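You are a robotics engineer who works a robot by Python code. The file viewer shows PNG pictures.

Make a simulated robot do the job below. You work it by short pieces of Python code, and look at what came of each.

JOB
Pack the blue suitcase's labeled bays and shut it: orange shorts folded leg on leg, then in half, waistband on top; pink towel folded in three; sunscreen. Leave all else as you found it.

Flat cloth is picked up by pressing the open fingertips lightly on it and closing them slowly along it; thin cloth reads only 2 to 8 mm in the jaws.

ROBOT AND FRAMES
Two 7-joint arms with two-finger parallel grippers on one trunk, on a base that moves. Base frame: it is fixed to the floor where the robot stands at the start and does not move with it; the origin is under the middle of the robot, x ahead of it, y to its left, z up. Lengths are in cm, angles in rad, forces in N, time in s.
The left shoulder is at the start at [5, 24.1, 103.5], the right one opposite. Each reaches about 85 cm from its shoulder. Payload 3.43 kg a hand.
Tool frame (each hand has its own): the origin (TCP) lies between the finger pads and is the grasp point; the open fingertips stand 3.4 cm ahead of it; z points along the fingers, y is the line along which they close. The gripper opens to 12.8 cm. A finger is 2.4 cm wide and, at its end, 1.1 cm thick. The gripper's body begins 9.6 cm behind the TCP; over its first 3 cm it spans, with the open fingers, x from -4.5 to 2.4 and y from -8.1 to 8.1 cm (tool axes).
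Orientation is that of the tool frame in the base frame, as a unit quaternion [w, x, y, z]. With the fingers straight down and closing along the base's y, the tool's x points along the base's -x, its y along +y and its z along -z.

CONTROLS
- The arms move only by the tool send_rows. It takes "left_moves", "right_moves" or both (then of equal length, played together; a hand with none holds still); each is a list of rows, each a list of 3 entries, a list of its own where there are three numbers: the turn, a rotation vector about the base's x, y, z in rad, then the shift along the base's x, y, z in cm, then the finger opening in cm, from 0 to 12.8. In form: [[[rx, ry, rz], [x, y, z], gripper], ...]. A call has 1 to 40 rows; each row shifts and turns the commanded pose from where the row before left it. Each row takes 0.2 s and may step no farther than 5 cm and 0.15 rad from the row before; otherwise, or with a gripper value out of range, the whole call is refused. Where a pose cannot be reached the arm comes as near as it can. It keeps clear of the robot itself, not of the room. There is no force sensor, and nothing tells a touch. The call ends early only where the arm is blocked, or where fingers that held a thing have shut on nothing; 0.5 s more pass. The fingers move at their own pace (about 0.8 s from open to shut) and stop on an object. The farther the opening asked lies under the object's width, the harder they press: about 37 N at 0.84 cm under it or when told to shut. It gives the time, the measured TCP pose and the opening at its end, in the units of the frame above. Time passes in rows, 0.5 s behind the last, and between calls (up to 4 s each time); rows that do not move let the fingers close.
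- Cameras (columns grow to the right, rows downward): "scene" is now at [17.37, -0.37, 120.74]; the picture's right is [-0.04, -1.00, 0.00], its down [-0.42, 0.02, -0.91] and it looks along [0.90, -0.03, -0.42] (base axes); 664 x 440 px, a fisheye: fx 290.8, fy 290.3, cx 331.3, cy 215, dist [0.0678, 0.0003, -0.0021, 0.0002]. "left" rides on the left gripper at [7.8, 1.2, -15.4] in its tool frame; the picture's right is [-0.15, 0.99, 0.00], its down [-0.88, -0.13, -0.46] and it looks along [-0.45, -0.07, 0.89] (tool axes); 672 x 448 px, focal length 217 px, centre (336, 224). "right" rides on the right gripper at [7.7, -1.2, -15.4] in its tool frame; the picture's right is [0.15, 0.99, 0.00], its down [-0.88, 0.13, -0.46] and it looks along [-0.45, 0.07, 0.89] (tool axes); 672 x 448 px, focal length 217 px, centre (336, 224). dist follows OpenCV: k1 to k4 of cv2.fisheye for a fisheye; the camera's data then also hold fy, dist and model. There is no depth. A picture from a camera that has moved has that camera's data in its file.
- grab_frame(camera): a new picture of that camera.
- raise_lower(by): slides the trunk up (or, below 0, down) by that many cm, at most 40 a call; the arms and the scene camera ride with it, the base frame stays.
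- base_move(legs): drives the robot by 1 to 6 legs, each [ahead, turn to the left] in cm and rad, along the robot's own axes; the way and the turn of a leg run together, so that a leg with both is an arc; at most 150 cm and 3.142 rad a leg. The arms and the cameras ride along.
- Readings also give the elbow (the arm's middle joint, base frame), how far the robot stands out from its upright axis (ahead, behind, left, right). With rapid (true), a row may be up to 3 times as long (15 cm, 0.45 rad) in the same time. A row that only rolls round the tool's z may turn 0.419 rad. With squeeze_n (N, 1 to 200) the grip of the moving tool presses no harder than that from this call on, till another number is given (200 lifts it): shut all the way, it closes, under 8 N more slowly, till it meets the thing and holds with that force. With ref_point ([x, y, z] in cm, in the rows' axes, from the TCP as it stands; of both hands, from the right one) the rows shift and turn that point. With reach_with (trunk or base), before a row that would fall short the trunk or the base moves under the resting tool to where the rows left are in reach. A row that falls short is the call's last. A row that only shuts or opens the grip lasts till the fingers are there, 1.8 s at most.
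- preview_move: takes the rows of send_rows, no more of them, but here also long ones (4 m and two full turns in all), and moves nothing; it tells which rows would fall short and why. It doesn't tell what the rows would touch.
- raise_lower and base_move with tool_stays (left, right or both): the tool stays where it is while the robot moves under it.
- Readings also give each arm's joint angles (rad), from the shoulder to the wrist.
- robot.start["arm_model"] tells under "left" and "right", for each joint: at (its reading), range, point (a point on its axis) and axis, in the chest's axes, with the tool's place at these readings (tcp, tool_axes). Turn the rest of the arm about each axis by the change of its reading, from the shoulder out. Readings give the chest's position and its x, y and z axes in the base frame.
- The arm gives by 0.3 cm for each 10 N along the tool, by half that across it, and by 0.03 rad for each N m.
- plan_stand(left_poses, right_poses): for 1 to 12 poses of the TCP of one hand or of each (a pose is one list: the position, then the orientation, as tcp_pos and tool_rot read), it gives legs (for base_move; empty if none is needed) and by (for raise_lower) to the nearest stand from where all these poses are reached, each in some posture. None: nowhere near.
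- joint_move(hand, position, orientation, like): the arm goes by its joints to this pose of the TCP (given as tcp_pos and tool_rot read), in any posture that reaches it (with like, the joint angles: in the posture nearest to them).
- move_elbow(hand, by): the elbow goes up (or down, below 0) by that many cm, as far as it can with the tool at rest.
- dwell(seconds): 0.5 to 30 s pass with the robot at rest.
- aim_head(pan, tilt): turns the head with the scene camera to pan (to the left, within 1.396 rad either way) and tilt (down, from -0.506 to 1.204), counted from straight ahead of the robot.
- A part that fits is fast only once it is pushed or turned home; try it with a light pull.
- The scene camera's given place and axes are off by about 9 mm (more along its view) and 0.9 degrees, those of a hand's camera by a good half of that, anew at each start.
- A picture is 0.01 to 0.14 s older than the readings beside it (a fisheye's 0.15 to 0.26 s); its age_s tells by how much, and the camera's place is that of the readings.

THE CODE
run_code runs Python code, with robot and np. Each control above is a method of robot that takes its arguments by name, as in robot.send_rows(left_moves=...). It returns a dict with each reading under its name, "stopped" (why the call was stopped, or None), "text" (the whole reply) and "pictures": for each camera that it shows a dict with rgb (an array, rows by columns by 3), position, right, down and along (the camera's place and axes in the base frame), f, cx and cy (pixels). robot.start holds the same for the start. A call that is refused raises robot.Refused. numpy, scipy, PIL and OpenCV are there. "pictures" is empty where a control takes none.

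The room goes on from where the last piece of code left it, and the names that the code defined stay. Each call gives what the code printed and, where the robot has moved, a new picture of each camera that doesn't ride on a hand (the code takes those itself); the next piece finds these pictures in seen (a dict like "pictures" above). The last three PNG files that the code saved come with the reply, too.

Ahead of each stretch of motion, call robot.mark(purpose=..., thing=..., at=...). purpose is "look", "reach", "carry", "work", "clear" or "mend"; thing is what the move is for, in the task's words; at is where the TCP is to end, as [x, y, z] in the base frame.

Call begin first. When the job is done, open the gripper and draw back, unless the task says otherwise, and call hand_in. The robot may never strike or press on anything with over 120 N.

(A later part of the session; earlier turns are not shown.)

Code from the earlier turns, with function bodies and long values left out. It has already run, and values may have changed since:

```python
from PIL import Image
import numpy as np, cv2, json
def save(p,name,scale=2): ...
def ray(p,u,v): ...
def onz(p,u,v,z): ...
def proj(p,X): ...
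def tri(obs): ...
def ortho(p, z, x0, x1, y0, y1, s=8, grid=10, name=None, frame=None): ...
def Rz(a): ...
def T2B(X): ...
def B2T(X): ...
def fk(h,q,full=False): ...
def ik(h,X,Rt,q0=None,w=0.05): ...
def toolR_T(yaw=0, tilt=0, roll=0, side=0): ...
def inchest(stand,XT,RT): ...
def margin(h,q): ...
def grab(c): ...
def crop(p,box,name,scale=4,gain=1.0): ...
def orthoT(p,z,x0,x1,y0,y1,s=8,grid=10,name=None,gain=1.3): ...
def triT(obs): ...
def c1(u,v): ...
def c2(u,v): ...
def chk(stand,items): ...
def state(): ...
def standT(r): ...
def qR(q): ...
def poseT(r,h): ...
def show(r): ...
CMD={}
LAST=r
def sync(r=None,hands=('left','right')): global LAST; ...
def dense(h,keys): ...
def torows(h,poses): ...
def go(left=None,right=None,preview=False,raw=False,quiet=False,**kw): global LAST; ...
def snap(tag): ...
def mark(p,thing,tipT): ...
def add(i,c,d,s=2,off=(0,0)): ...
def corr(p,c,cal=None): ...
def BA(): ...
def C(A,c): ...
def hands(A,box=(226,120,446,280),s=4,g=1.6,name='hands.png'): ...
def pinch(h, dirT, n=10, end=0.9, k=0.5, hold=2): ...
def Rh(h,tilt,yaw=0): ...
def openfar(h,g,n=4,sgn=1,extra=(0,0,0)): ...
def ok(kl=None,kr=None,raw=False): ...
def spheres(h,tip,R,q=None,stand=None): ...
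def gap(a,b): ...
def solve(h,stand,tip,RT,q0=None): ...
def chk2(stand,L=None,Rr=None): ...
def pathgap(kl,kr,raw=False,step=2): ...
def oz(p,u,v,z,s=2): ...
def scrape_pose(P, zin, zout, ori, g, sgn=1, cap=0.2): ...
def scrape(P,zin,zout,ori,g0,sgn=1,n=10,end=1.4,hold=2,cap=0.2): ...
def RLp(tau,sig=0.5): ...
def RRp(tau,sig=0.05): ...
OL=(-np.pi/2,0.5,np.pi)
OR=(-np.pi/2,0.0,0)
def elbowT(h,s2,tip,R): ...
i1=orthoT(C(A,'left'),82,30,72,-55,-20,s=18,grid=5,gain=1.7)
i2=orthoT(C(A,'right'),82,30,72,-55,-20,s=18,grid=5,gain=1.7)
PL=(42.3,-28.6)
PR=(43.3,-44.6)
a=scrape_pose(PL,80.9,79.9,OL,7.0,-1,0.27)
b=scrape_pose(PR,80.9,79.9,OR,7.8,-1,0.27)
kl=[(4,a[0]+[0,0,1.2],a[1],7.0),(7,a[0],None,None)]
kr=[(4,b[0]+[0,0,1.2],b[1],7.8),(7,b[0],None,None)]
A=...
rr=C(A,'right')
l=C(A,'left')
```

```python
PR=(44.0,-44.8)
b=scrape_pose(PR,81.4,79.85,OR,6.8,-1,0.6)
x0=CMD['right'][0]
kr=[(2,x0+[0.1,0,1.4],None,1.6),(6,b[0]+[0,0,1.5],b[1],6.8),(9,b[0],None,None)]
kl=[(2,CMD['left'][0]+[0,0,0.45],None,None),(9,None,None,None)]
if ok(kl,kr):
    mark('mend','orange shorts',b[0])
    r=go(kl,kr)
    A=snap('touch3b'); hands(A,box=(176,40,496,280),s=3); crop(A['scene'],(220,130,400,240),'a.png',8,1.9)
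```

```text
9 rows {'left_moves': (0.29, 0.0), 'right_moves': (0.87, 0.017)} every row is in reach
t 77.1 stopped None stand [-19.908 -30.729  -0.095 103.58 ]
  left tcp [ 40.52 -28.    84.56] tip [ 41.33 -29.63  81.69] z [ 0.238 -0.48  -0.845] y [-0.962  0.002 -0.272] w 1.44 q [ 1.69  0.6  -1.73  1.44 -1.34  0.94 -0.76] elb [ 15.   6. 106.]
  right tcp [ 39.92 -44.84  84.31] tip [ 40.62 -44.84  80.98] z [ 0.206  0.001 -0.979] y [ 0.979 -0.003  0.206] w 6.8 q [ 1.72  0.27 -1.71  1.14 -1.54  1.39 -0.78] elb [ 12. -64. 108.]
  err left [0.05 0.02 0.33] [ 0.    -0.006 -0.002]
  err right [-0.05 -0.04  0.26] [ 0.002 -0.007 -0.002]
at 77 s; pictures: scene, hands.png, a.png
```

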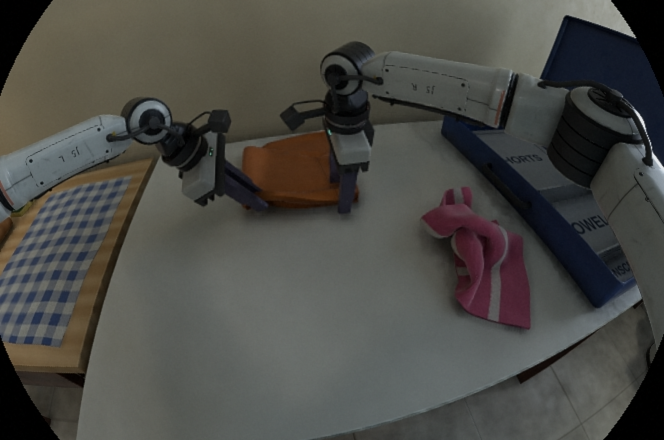

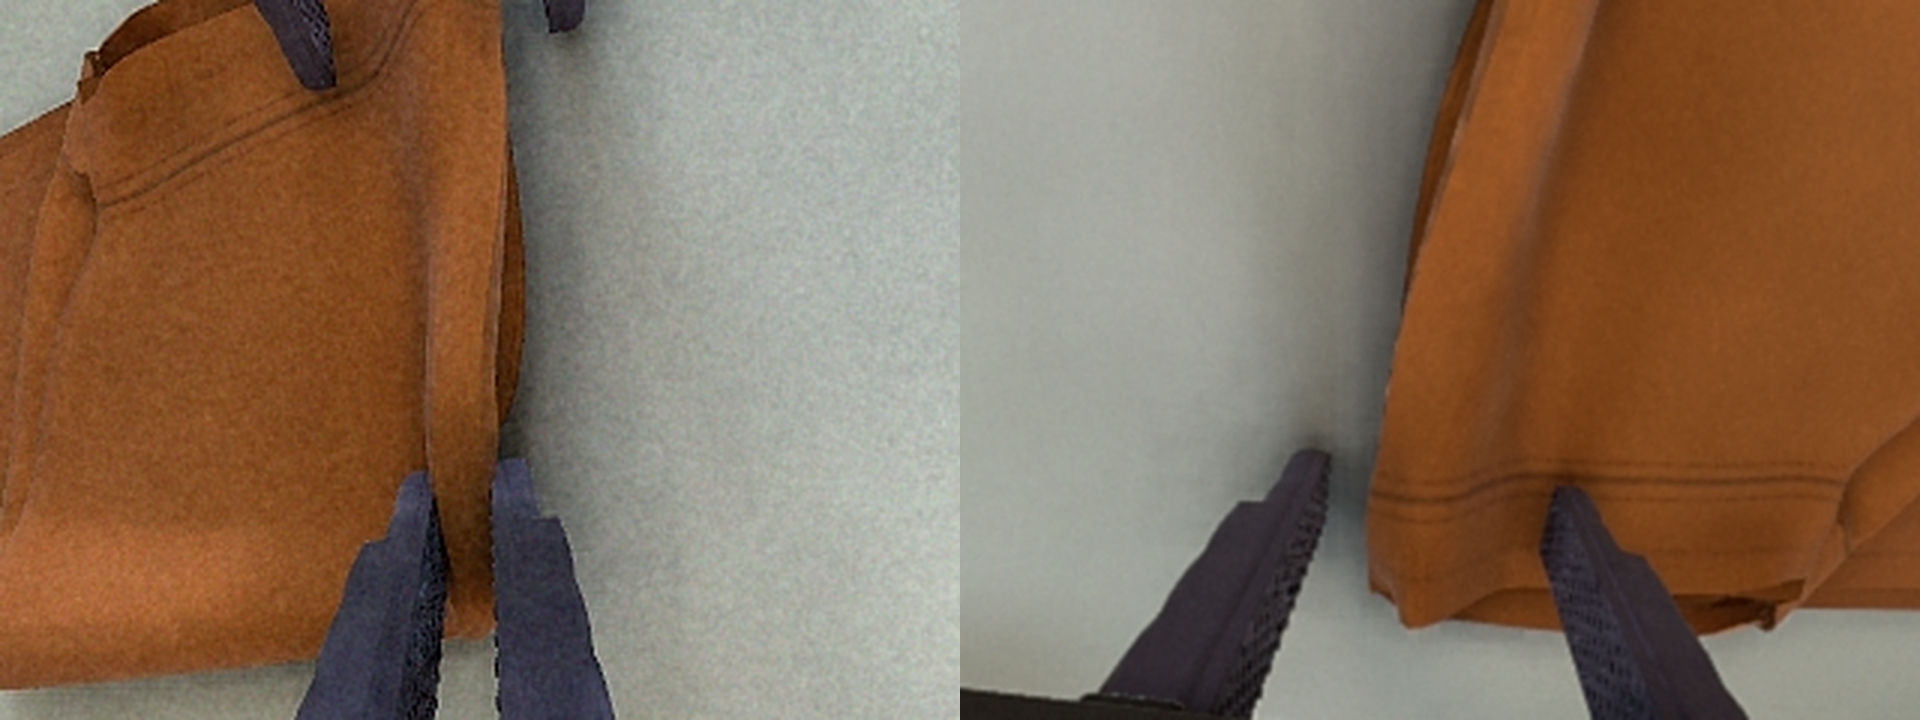

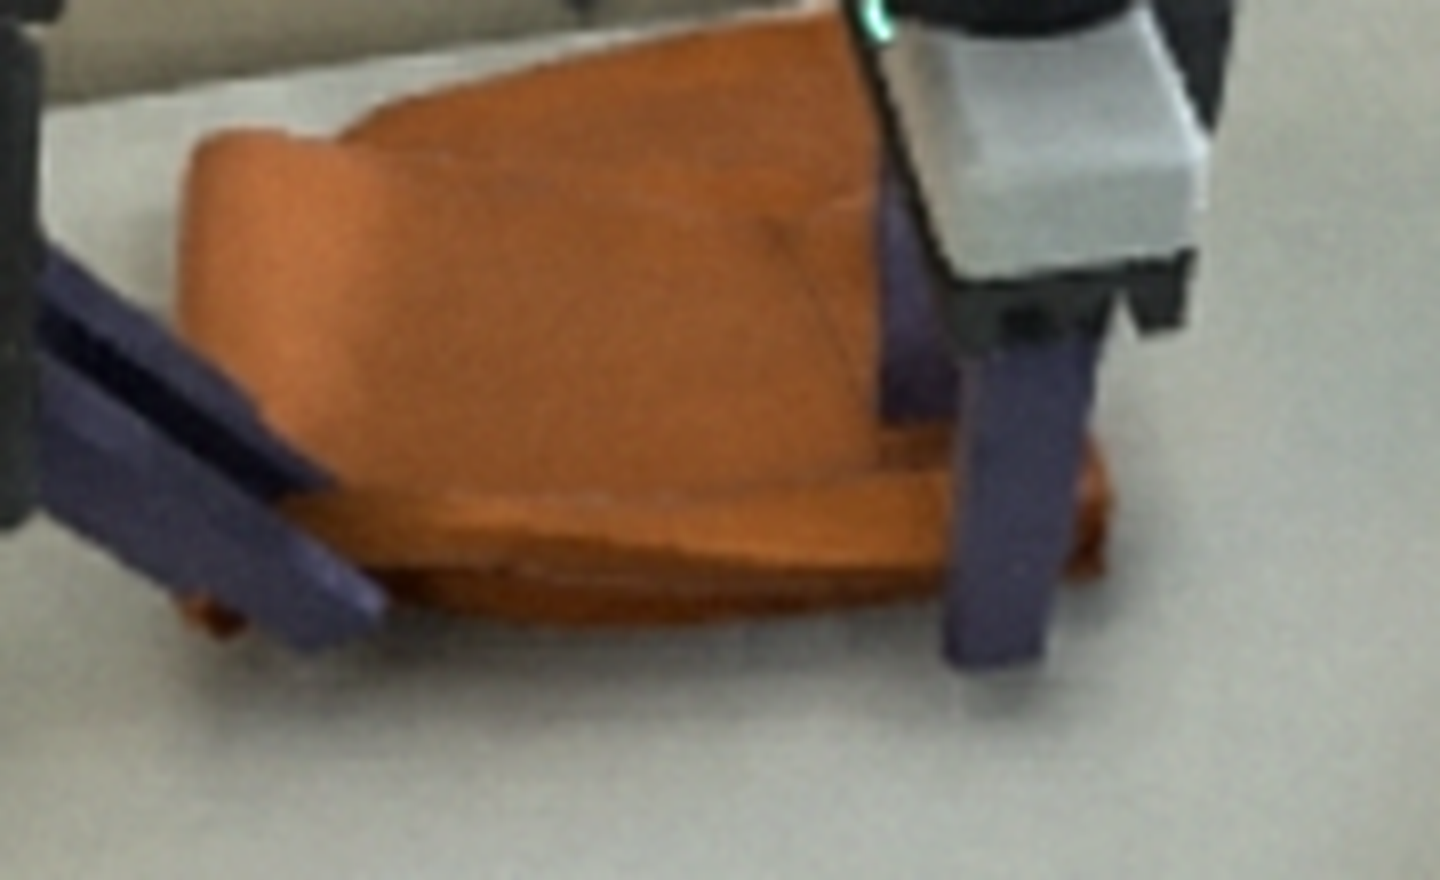

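```python
pr=scrape(PR,81.45,79.85,OR,6.8,-1,n=11,end=1.8,cap=0.58)
if ok(None,pr,raw=True):
    mark('work','orange shorts',pr[-1][0])
    r=go(None,pr,raw=True)
    A=snap('pinch3b'); hands(A,box=(176,40,496,280),s=3); crop(A['scene'],(220,130,400,240),'a.png',8,1.9)
```

```text
13 rows {'right_moves': (0.18, 0.068)} every row is in reach
t 80.2 stopped None stand [-19.91  -30.739  -0.095 103.58 ]
  left tcp [ 40.51 -28.02  84.55] tip [ 41.33 -29.66  81.69] z [ 0.241 -0.482 -0.842] y [-0.962 -0.001 -0.274] w 1.44 q [ 1.69  0.6  -1.73  1.44 -1.34  0.94 -0.76] elb [ 15.   6. 106.]
  right tcp [ 41.28 -44.79  83.95] tip [ 43.15 -44.78  81.11] z [ 0.549  0.004 -0.836] y [0.836 0.002 0.549] w 0.94 q [ 1.76  0.41 -1.83  1.54 -1.92  1.11 -0.41] elb [ 10. -69. 108.]
  err right [-0.1   0.02  0.22] [ 0.002 -0.002  0.004]
at 80 s; pictures: scene, hands.png, a.png
```

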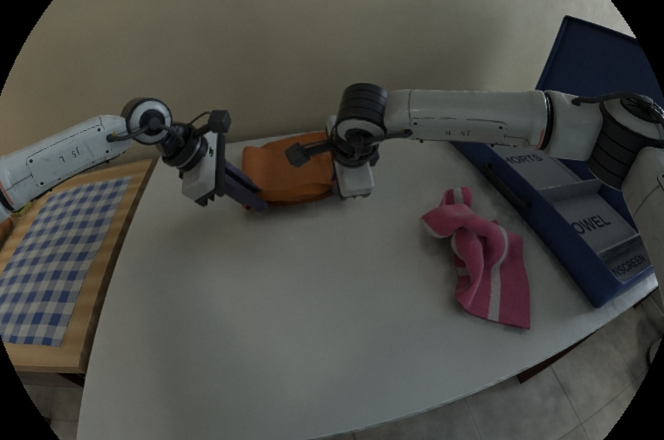

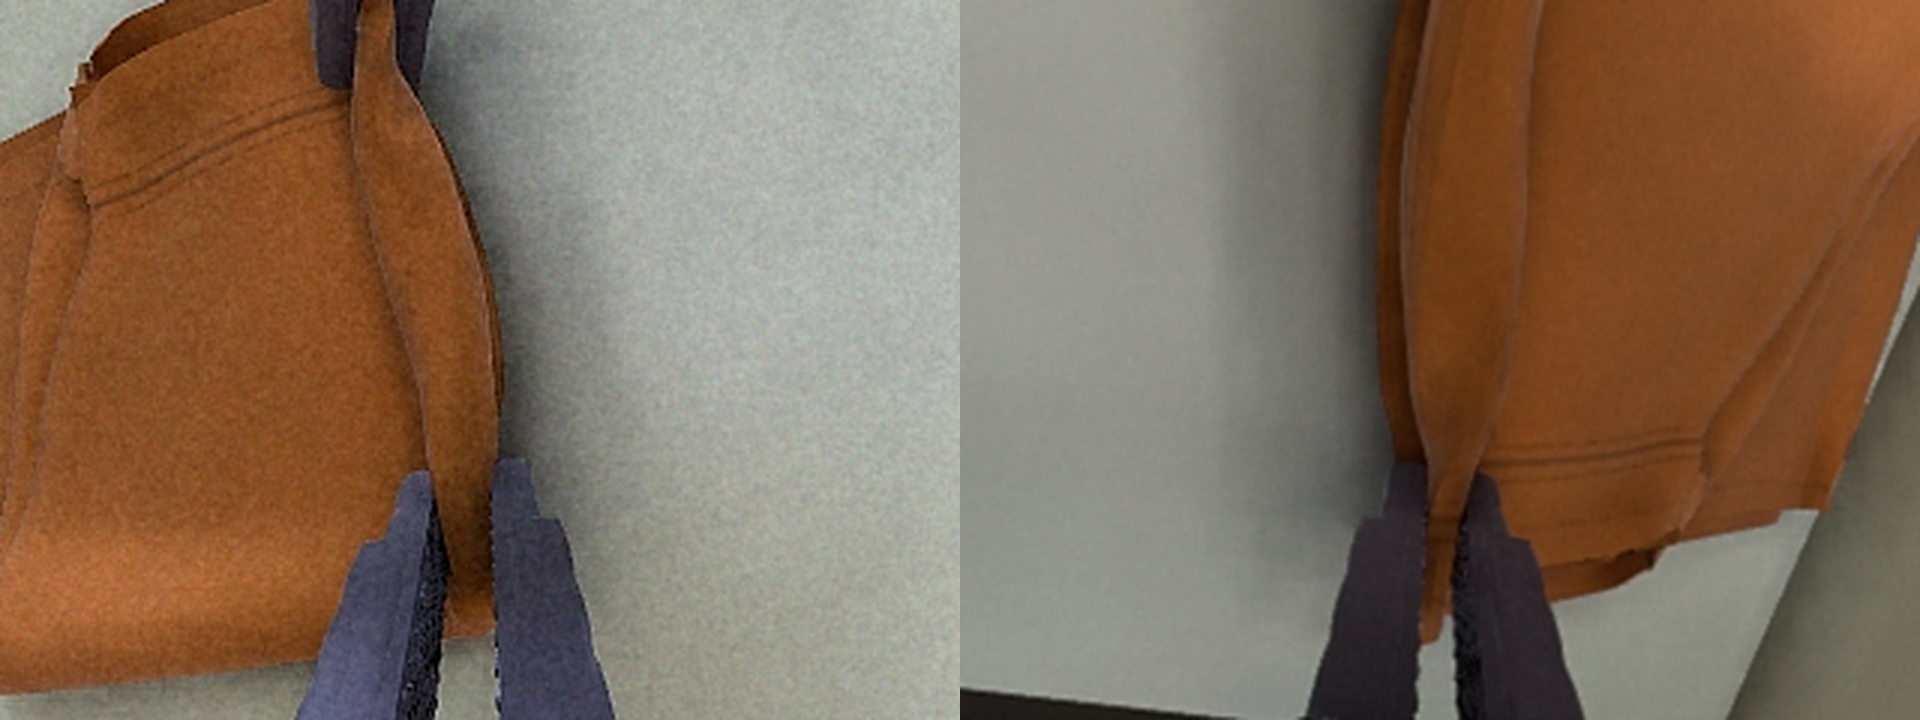

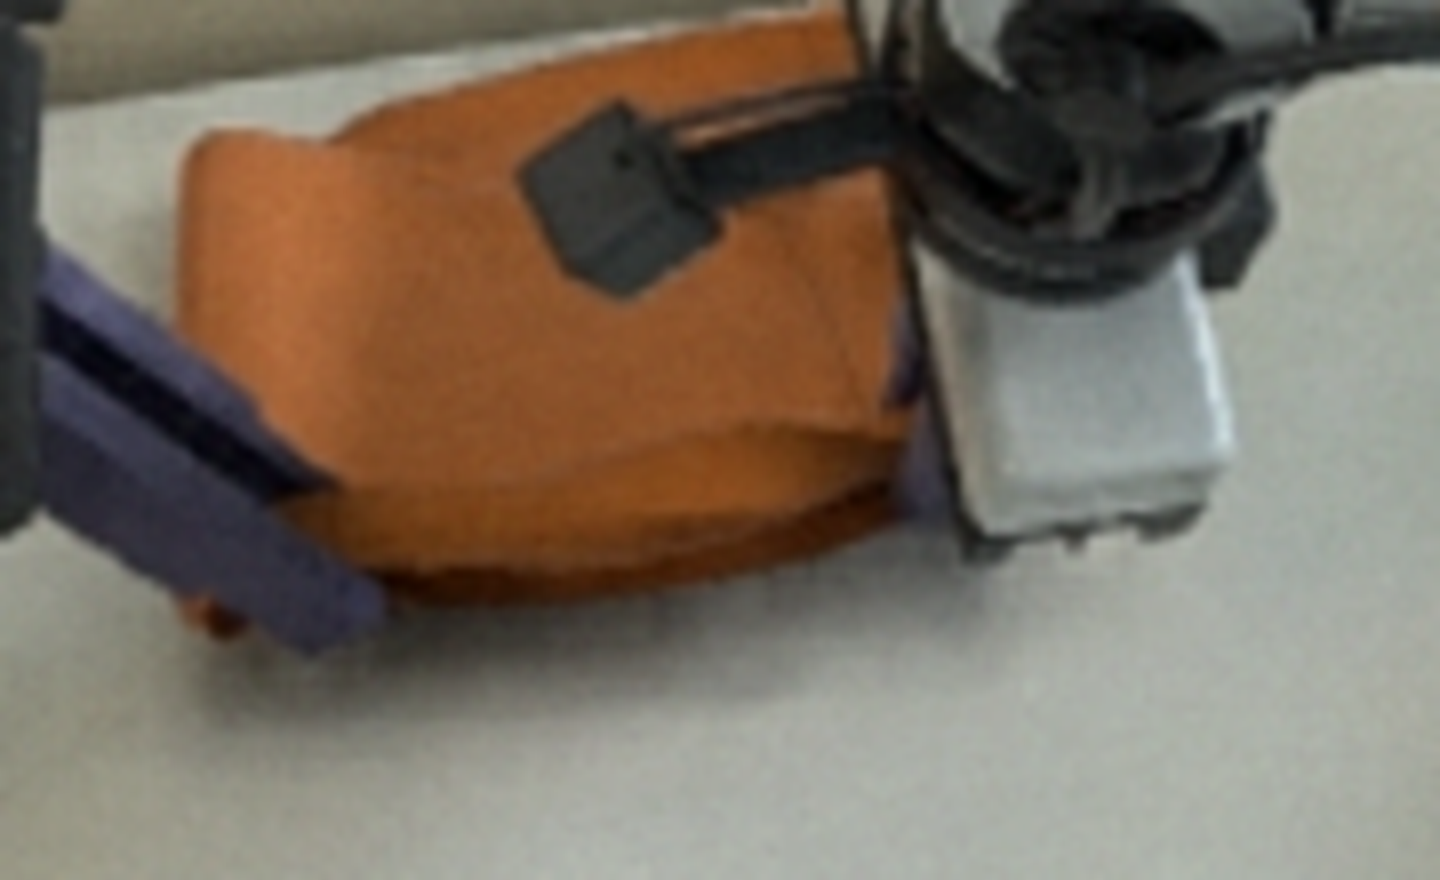

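```python
kl=[(6,(42.3,-29.6,90),RLp(0.45),None)]; kr=[(6,(44.0,-44.8,89.6),RRp(0.55,0.0),None)]
if ok(kl,kr):
    mark('carry','orange shorts',(44,-44.8,115))
    r=go(kl,kr)
    A=snap('lift3'); hands(A,box=(176,40,496,280),s=3); crop(A['scene'],(220,100,400,220),'a.png',8,2.2)
```

```text
6 rows {'left_moves': (1.42, 0.03), 'right_moves': (1.47, 0.005)} every row is in reach
t 81.7 stopped None stand [-19.828 -30.739  -0.095 103.53 ]
  left tcp [ 41.04 -27.93  92.7 ] tip [ 42.32 -29.57  90.01] z [ 0.377 -0.482 -0.791] y [-0.901  0.005 -0.433] w 1.37 q [ 1.85  0.64 -1.72  1.55 -1.41  0.94 -0.68] elb [ 14.   7. 110.]
  right tcp [ 42.16 -44.85  92.44] tip [ 43.96 -44.84  89.55] z [ 0.528  0.001 -0.849] y [0.849 0.004 0.528] w 0.94 q [ 1.87  0.38 -1.74  1.42 -1.74  1.24 -0.58] elb [ 10. -68. 112.]
  err left [0.02 0.03 0.01] [-0.001  0.002 -0.006]
  err right [-0.04 -0.04 -0.05] [-0.002 -0.006  0.004]
at 83 s; pictures: scene, hands.png, a.png
```

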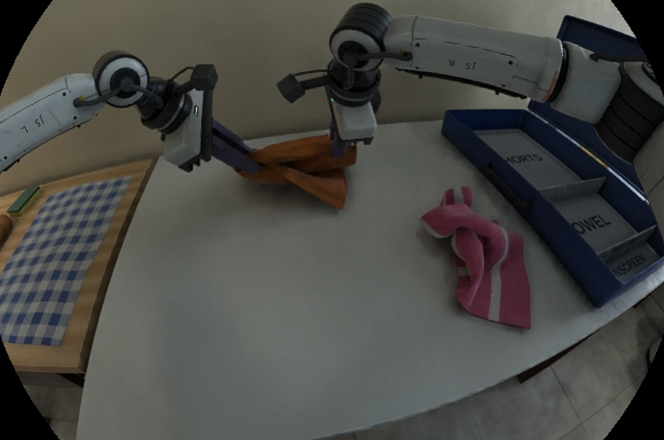

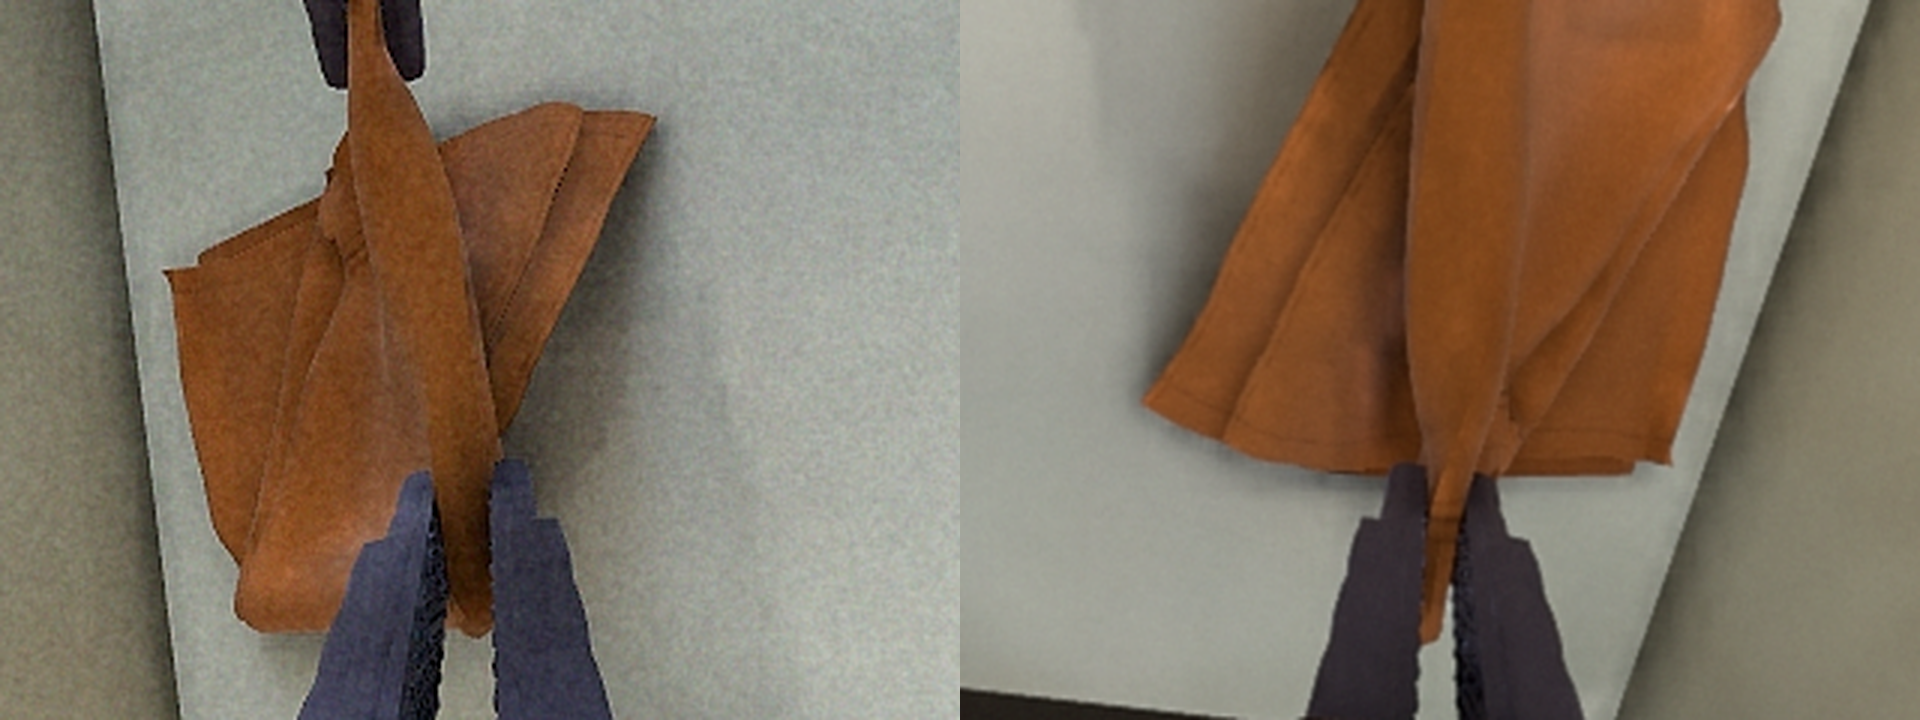

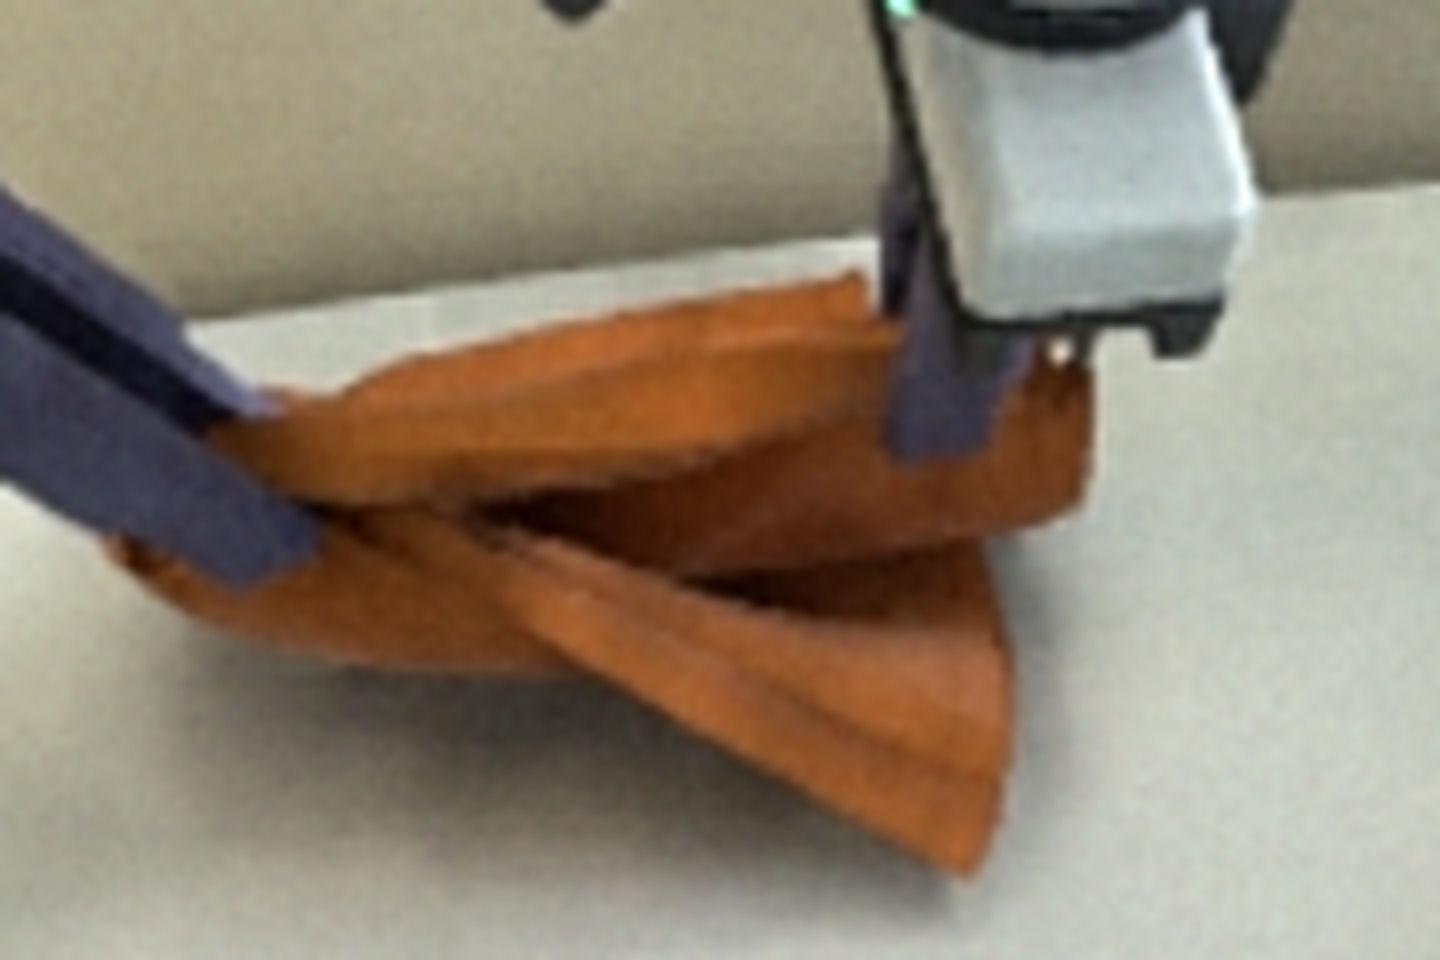

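```python
rr=C(A,'right'); l=C(A,'left'); s=C(A,'scene')
Lc=lambda u,v:(l,176+u/3,40+v/3); Rc=lambda u,v:(rr,176+(u-960)/3,40+v/3); Sc=lambda u,v:(s,220+u/8,100+v/8)
print('low corner',triT([Lc(657,117),Rc(1143,404),Sc(970,880)]))
print('upper corner',triT([Lc(583,110),Rc(1223,441),Sc(1003,775)]))
print('far hem corner',triT([Lc(163,271),Rc(1672,464)]),triT([Lc(199,257),Rc(1632,473)]))
```

```text
low corner (array([ 36.9, -44.1,  80.7]), [0.08, 0.08, 0.03])
upper corner (array([ 39.5, -45.4,  81.4]), [0.17, 0.05, 0.21])
far hem corner (array([ 65.2, -47.4,  82.4]), [0.04, 0.04]) (array([ 64.4, -48.7,  80.4]), [0.01, 0.01])
at 83 s; pictures: none, as the robot has not moved
```

```python
def lowtip(tau,g,P):
    # right hand, closing in the X-Z plane: tip centre such that the lower finger's lowest corner is at P
    R=RRp(tau,0.0); y=R[:,1]*np.sign(R[0,1]); return np.array(P,float)+y*(g/2+1.0),R
t1=np.array([42.3,-43.0,84.6]); R1=RRp(0.6,0.0); y1=R1[:,1]*np.sign(R1[0,1])
t3,R3=lowtip(0.85,7.5,(32.5,-41.0,81.0))
kr=[(4,t1,R1,0),(5,t1+y1*0.2,R1,1.5),(8,t1+y1*2.2,R1,5.5),(12,t1+y1*2.6+[-4.5,0.5,3.0],RRp(0.7,0),6.5),(15,t3+[0.5,0,2.5],RRp(0.8,0),7.5),(17,t3,R3,7.5)]
kl=[(17,None,None,None)]
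print(t3, min(p[2]-r_ for p,r_ in spheres('right',t3,R3)[:13]))
if pathgap(kl,kr)>0 and ok(None,kr):
    mark('mend','orange shorts',t3)
    r=go(None,kr)
    A=snap('regrip3'); hands(A,box=(176,40,496,280),s=3); crop(A['scene'],(220,100,400,220),'a.png',8,2.2)
```

```text
[ 35.635 -41.     84.569] 86.67028856983103
gaps [3.8, 5.0, 5.2, 4.6, 3.9, 3.7, 5.7, 9.0, 9.9, 9.9]
17 rows {'right_moves': (2.38, 0.033)} every row is in reach
t 87.0 stopped None stand [-19.826 -30.729  -0.095 103.58 ]
  left tcp [ 41.03 -27.92  92.65] tip [ 42.32 -29.55  89.96] z [ 0.379 -0.481 -0.791] y [-0.901  0.003 -0.434] w 1.37 q [ 1.85  0.64 -1.72  1.55 -1.42  0.93 -0.68] elb [ 14.   7. 110.]
  right tcp [ 33.06 -41.    86.73] tip [ 35.62 -41.    84.49] z [ 0.752 -0.    -0.659] y [0.659 0.004 0.752] w 7.49 q [ 1.84  0.44 -1.9   2.04 -2.33  1.28  0.14] elb [ 10. -69. 111.]
  err right [-0.02 -0.   -0.08] [-0.003 -0.002  0.003]
at 87 s; pictures: scene, hands.png, a.png
```

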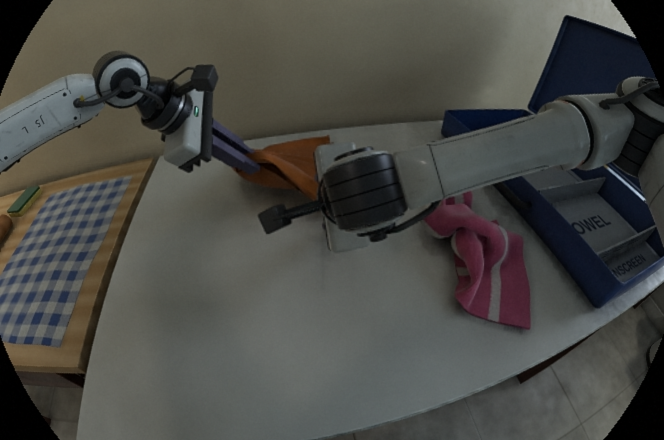

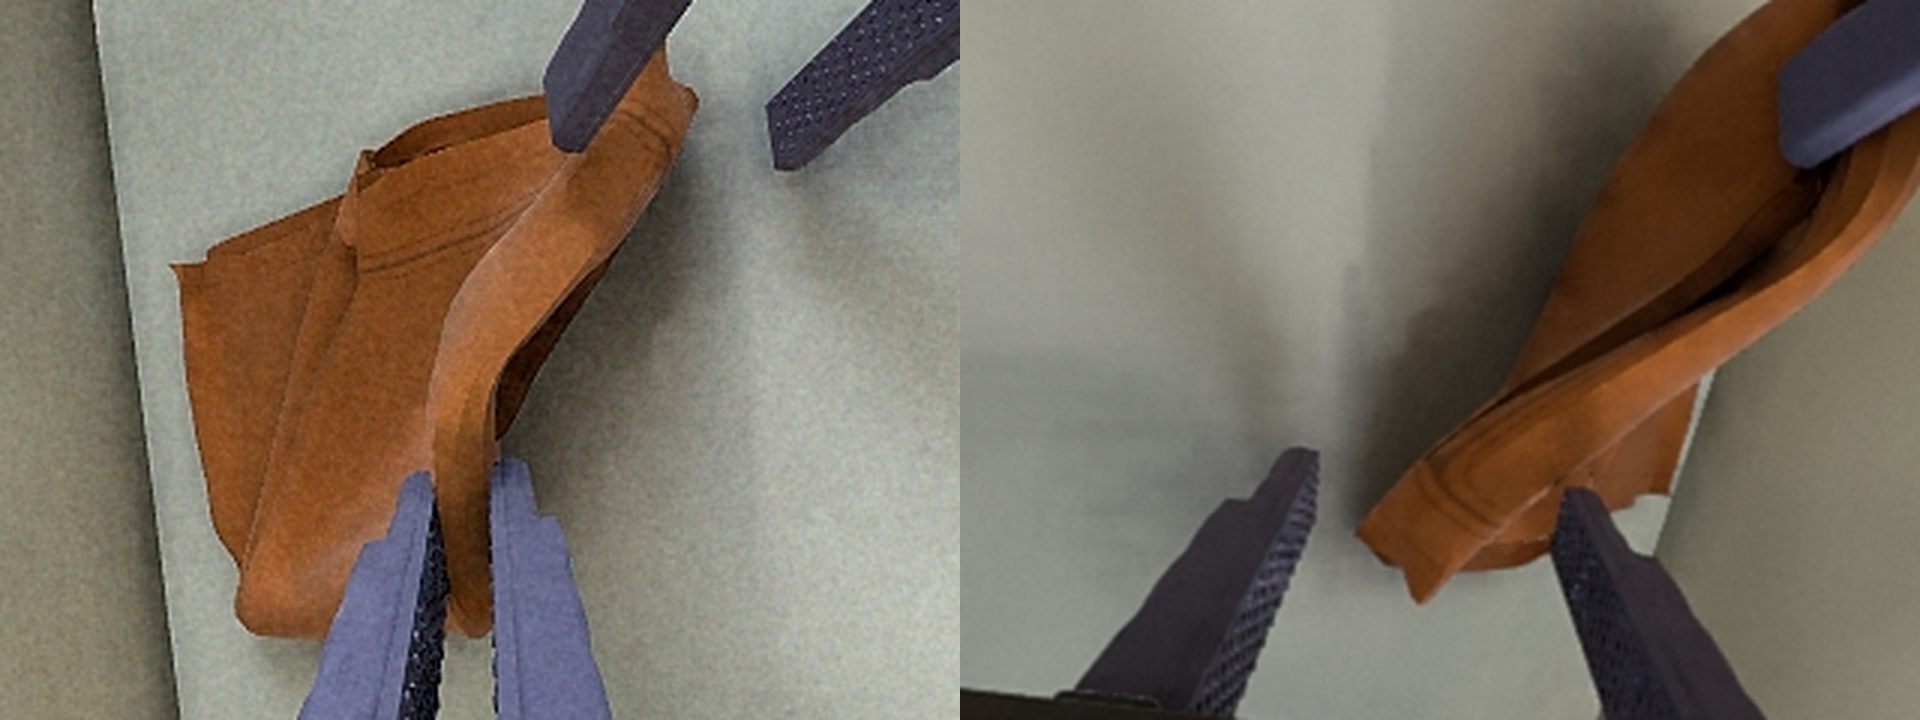

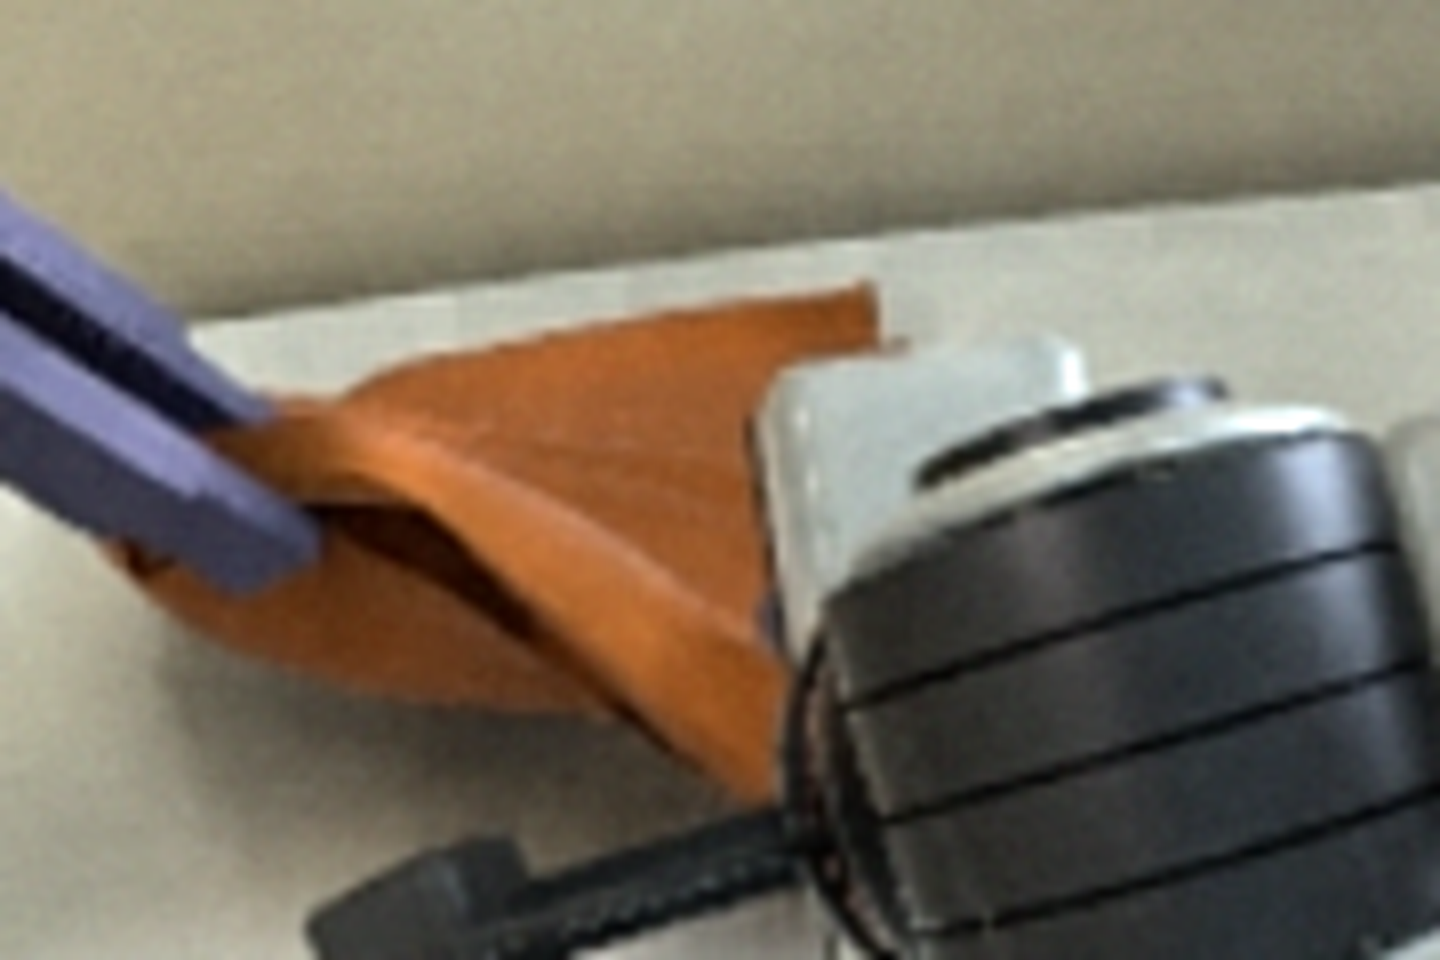

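```python
rr=C(A,'right'); l=C(A,'left'); s=C(A,'scene')
Lc=lambda u,v:(l,176+u/3,40+v/3); Rc=lambda u,v:(rr,176+(u-960)/3,40+v/3); Sc=lambda u,v:(s,220+u/8,100+v/8)
print('band seam',triT([Lc(672,152),Rc(1418,462)]))
print('corner',triT([Lc(697,98),Rc(1356,536)]))
print('peak',triT([Lc(664,42),Rc(1422,603)]))
# lower edge: intersect scene rays with the surface of right-camera rays
def curve_tri(pa,pts_a,pb,pts_b):
    pb_d=np.array([np.interp(np.linspace(0,len(pts_b)-1,200),np.arange(len(pts_b)),np.array(pts_b)[:,k]) for k in (0,1)]).T
    for u,v in pts_a:
        res=[triT([pa(u,v),pb(*q)]) for q in pb_d]; print('  ',min(res,key=lambda t:t[1][0]))
curve_tri(Sc,[(450,610),(550,665),(650,738)],Rc,[(1800,175),(1700,260),(1600,335),(1500,400),(1420,460)])
```

```text
band seam (array([ 36. , -40.5,  83.2]), [0.4, 0.4])
corner (array([ 35.2, -43.5,  81.4]), [0.09, 0.09])
peak (array([ 35.6, -44.4,  84.3]), [0.32, 0.32])
   (array([ 39.3, -33. ,  88.9]), [0.01, 0.01])
   (array([ 39.3, -35. ,  87. ]), [0.01, 0.01])
   (array([ 38.5, -37. ,  85.2]), [0.01, 0.01])
at 87 s; pictures: none, as the robot has not moved
```

```python
t4,R4=lowtip(0.95,10,(34.5,-39.6,80.35)); t5,_=lowtip(0.95,10,(39.5,-40.0,80.35))
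t6=t5+[0.3,-1.6,-0.4]
kr=[(3,t4,R4,10),(7,t5,None,10),(14,t6,None,1.8),(16,None,None,0)]
print(t4,t5,t6,min(p[2]-r_ for p,r_ in spheres('right',t6,R4)[:13]))
if pathgap([(16,None,None,None)],kr,step=3)>0 and ok(None,kr):
    mark('mend','orange shorts',t6)
    r=go(None,kr)
    A=snap('regrip3b'); hands(A,box=(176,40,496,280),s=3); crop(A['scene'],(220,100,400,220),'a.png',8,2.2)
```

```text
[ 37.99 -39.6   85.23] [ 42.99 -40.    85.23] [ 43.29 -41.6   84.83] 85.42378578540655
gaps [9.3, 7.3, 5.3, 5.8, 6.5, 6.6, 6.6]
16 rows {'right_moves': (1.63, 0.033)} every row is in reach
t 91.4 stopped None stand [-19.838 -30.736  -0.095 103.56 ]
  left tcp [ 41.01 -27.97  92.61] tip [ 42.29 -29.6   89.91] z [ 0.375 -0.48  -0.793] y [-0.902  0.007 -0.431] w 1.37 q [ 1.85  0.64 -1.72  1.55 -1.41  0.93 -0.68] elb [ 14.   7. 110.]
  right tcp [ 40.5  -41.6   86.84] tip [ 43.26 -41.59  84.86] z [ 0.813  0.    -0.583] y [0.583 0.    0.813] w 0.83 q [ 1.8   0.4  -1.93  1.81 -2.44  1.14  0.08] elb [ 10. -68. 109.]
  err right [-0.03  0.01  0.03] [-0.     0.001  0.   ]
at 91 s; pictures: scene, hands.png, a.png
```

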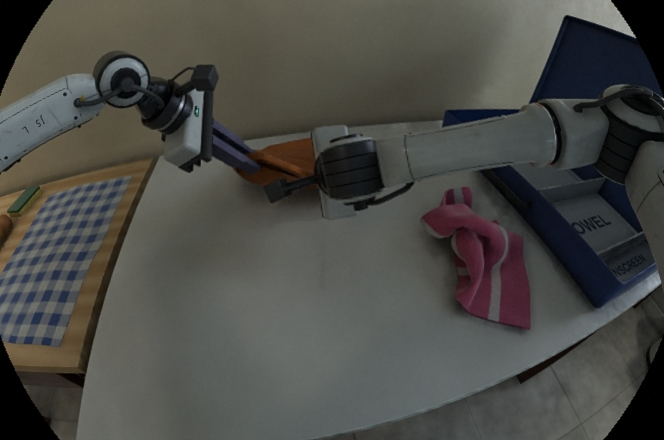

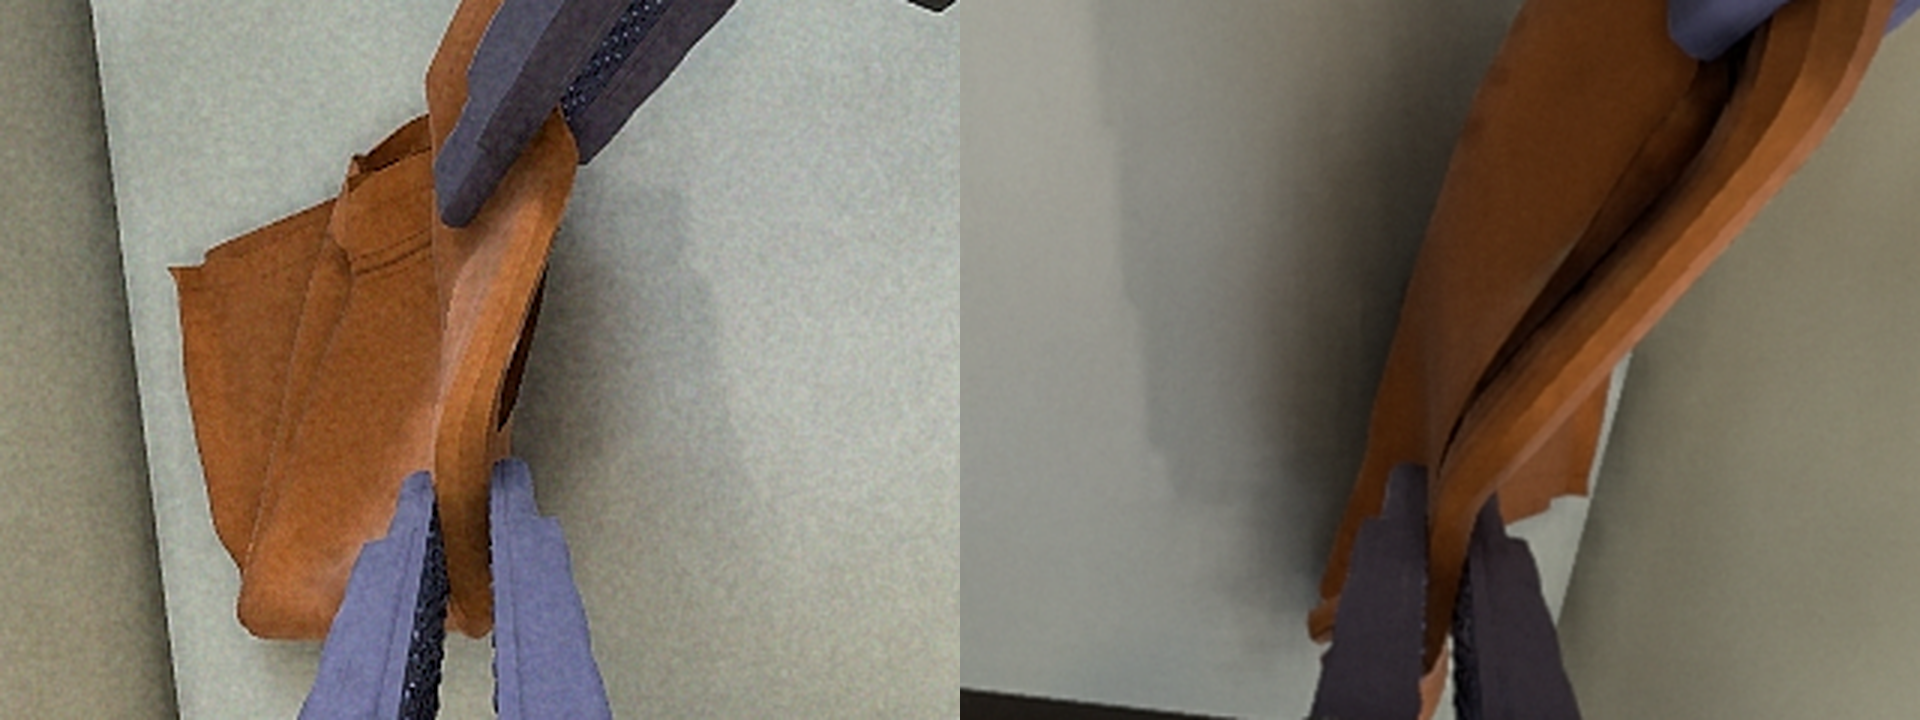

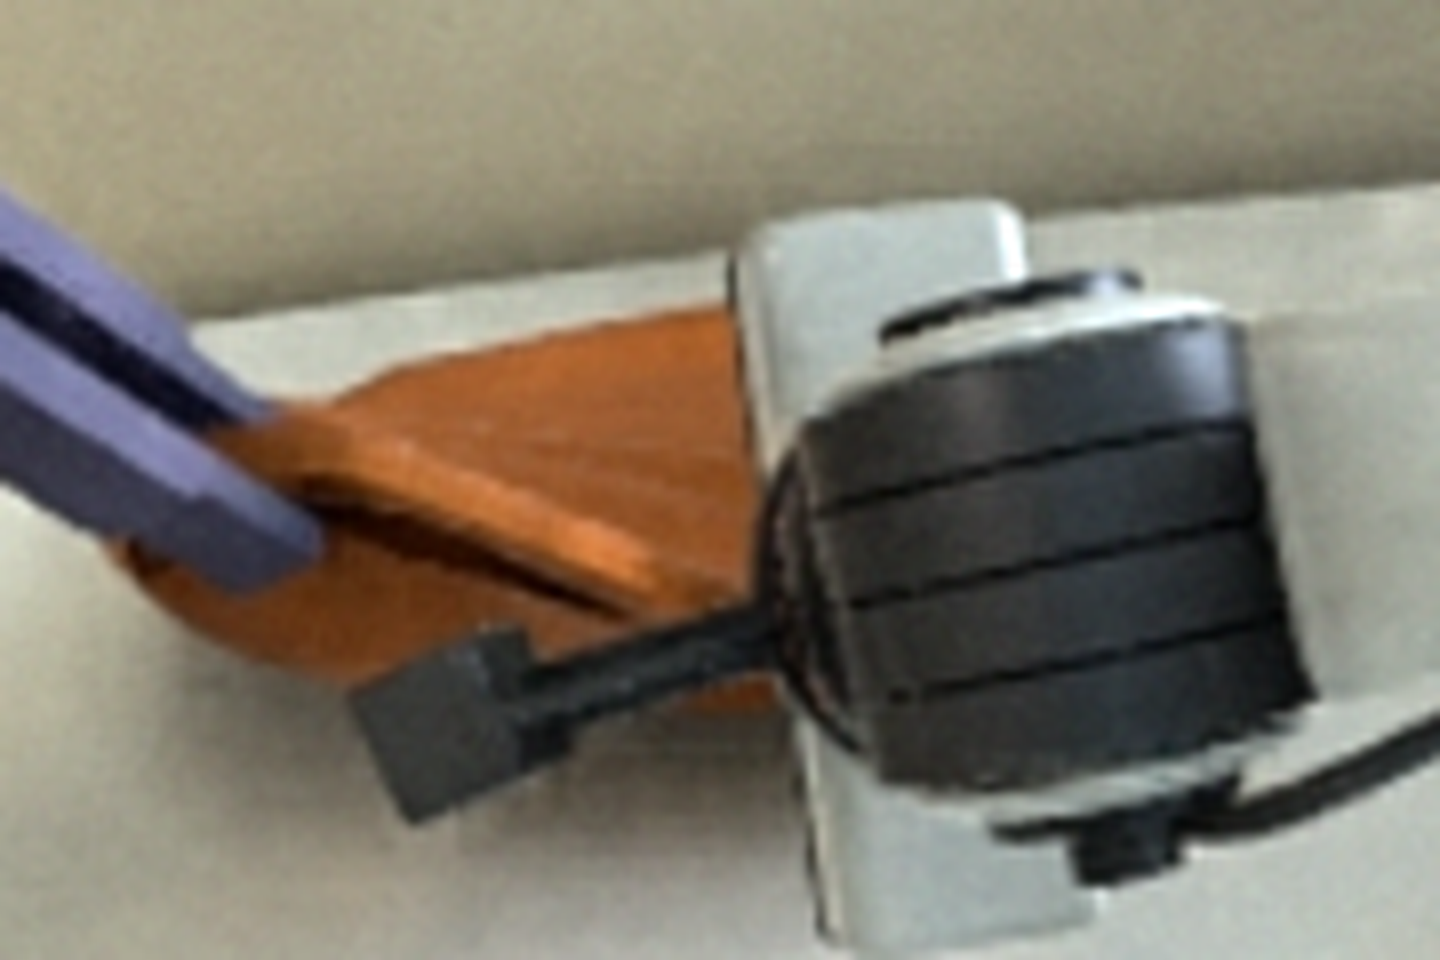

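```python
st=standT(LAST)
for sl,dt in [(0.5,0),(0.62,0),(0.7,0),(0.55,0.25),(0.62,0.2)]:
    print(sl,dt,end=' '); chk2(st,((44,-29.6,110),RLp(0.9-dt,sl)),((44.5,-42.4,110),RRp(0.9,0)))
for s2 in [(-20,-68,-0.2,103.5),(-20,-70,-0.2,103.5)]:
    for X,z,tau in [(59,117,1.3),(60,107,1.15)]:
        chk2(s2,((X-1,-88,z),RLp(tau-0.1,0.65)),((X,-100.8,z),RRp(tau+0.05,0.0)))
    s3=(s2[0]-10,s2[1]+2,s2[2],s2[3]); chk2(s3,((34,-88,83),RLp(0.4,0.65)),((35,-100.8,83),RRp(0.6,0.0)))
kl=[(5,(43,-29.4,94),RLp(0.55,0.55),None),(15,(45,-29.6,116),RLp(0.85,0.62),None)]
kr=[(5,(44,-42.1,93.3),RRp(0.95,0),None),(15,(45.6,-42.4,116),RRp(1.05,0),None)]
if pathgap(kl,kr)>0.8 and ok(kl,kr):
    mark('carry','orange shorts',(45.6,-42.4,116))
    r=go(kl,kr)
    A=snap('lift3b'); hands(A,box=(116,0,556,330),s=2)
```

```text
0.5 0 [-19.84 -30.74  -0.09 103.56] l [ 2.12  0.67 -1.64  1.64 -1.63  0.94 -0.6 ] err 0.0 m 0.85 r [ 2.1   0.36 -1.57  1.45 -1.86  1.34 -0.52] err 0.0 m 0.67 gap 0.9
0.62 0 [-19.84 -30.74  -0.09 103.56] l [ 2.05  0.73 -1.59  1.63 -1.53  0.86 -0.75] err 0.0 m 0.88 r [ 2.1   0.36 -1.57  1.45 -1.86  1.34 -0.52] err 0.0 m 0.67 gap 3.4
0.7 0 [-19.84 -30.74  -0.09 103.56] l [ 2.    0.77 -1.55  1.62 -1.45  0.81 -0.87] err 0.0 m 0.90 r [ 2.1   0.36 -1.57  1.45 -1.86  1.34 -0.52] err 0.0 m 0.67 gap 5.0
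0.55 0.25 [-19.84 -30.74  -0.09 103.56] l [ 2.09  0.58 -1.57  1.36 -1.31  1.12 -0.81] err 0.0 m 0.88 r [ 2.1   0.36 -1.57  1.45 -1.86  1.34 -0.52] err 0.0 m 0.67 gap 3.4
0.62 0.2 [-19.84 -30.74  -0.09 103.56] l [ 2.05  0.64 -1.55  1.42 -1.31  1.03 -0.85] err 0.0 m 0.91 r [ 2.1   0.36 -1.57  1.45 -1.86  1.34 -0.52] err 0.0 m 0.67 gap 4.2
[-20.  -68.   -0.2 103.5] l [ 1.98  0.05 -1.66  0.67 -1.53  0.6  -1.06] err 0.0 m 0.45 r [ 1.95  0.4  -1.63  0.91 -1.94  0.6  -0.99] err 0.0 m 0.80 gap 4.5
[-20.  -68.   -0.2 103.5] l [ 1.86  0.06 -1.66  0.68 -1.51  0.59 -1.05] err 0.0 m 0.46 r [ 1.83  0.38 -1.63  0.88 -1.91  0.63 -1.04] err 0.0 m 0.78 gap 4.4
[-30.  -66.   -0.2 103.5] l [ 1.64  0.19 -1.73  1.11 -1.46  0.73 -0.59] err 0.0 m 0.59 r [ 1.68  0.64 -1.7   1.32 -1.77  1.01 -1.01] err 0.0 m 0.86 gap 4.6
[-20.  -70.   -0.2 103.5] l [ 1.99  0.13 -1.66  0.76 -1.56  0.6  -1.03] err 0.0 m 0.53 r [ 1.96  0.38 -1.66  0.93 -1.97  0.6  -0.91] err 0.0 m 0.78 gap 4.5
[-20.  -70.   -0.2 103.5] l [ 1.86  0.14 -1.67  0.78 -1.53  0.59 -1.02] err 0.0 m 0.54 r [ 1.85  0.36 -1.66  0.9  -1.94  0.64 -0.97] err 0.0 m 0.76 gap 4.4
[-30.  -68.   -0.2 103.5] l [ 1.65  0.25 -1.73  1.18 -1.46  0.72 -0.58] err 0.0 m 0.65 r [ 1.69  0.61 -1.71  1.34 -1.79  1.01 -0.95] err 0.0 m 0.85 gap 4.6
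gaps [6.5, 6.8, 5.6, 4.5, 4.0, 3.9, 4.0, 4.2, 4.2]
15 rows {'left_moves': (2.99, 0.031), 'right_moves': (2.59, 0.01)} every row is in reach
t 94.9 stopped None stand [-19.816 -30.731  -0.095 103.61 ]
  left tcp [ 42.85 -27.66 117.84] tip [ 44.91 -29.64 116.  ] z [ 0.606 -0.583 -0.541] y [-0.662  0.007 -0.75 ] w 1.3 q [ 2.11  0.62 -1.51  1.38 -1.37  1.02 -0.9 ] elb [ 11.   7. 117.]
  right tcp [ 42.68 -42.36 117.62] tip [ 45.62 -42.36 115.9 ] z [ 0.863 -0.001 -0.505] y [0.505 0.001 0.863] w 0.83 q [ 2.22  0.35 -1.65  1.42 -1.87  1.24 -0.5 ] elb [  6. -66. 122.]
  err left [-0.09 -0.04  0.  ] [ 0.004  0.002 -0.006]
  err right [ 0.02  0.04 -0.1 ] [-0.001  0.008 -0.001]
at 96 s; pictures: scene, hands.png
```

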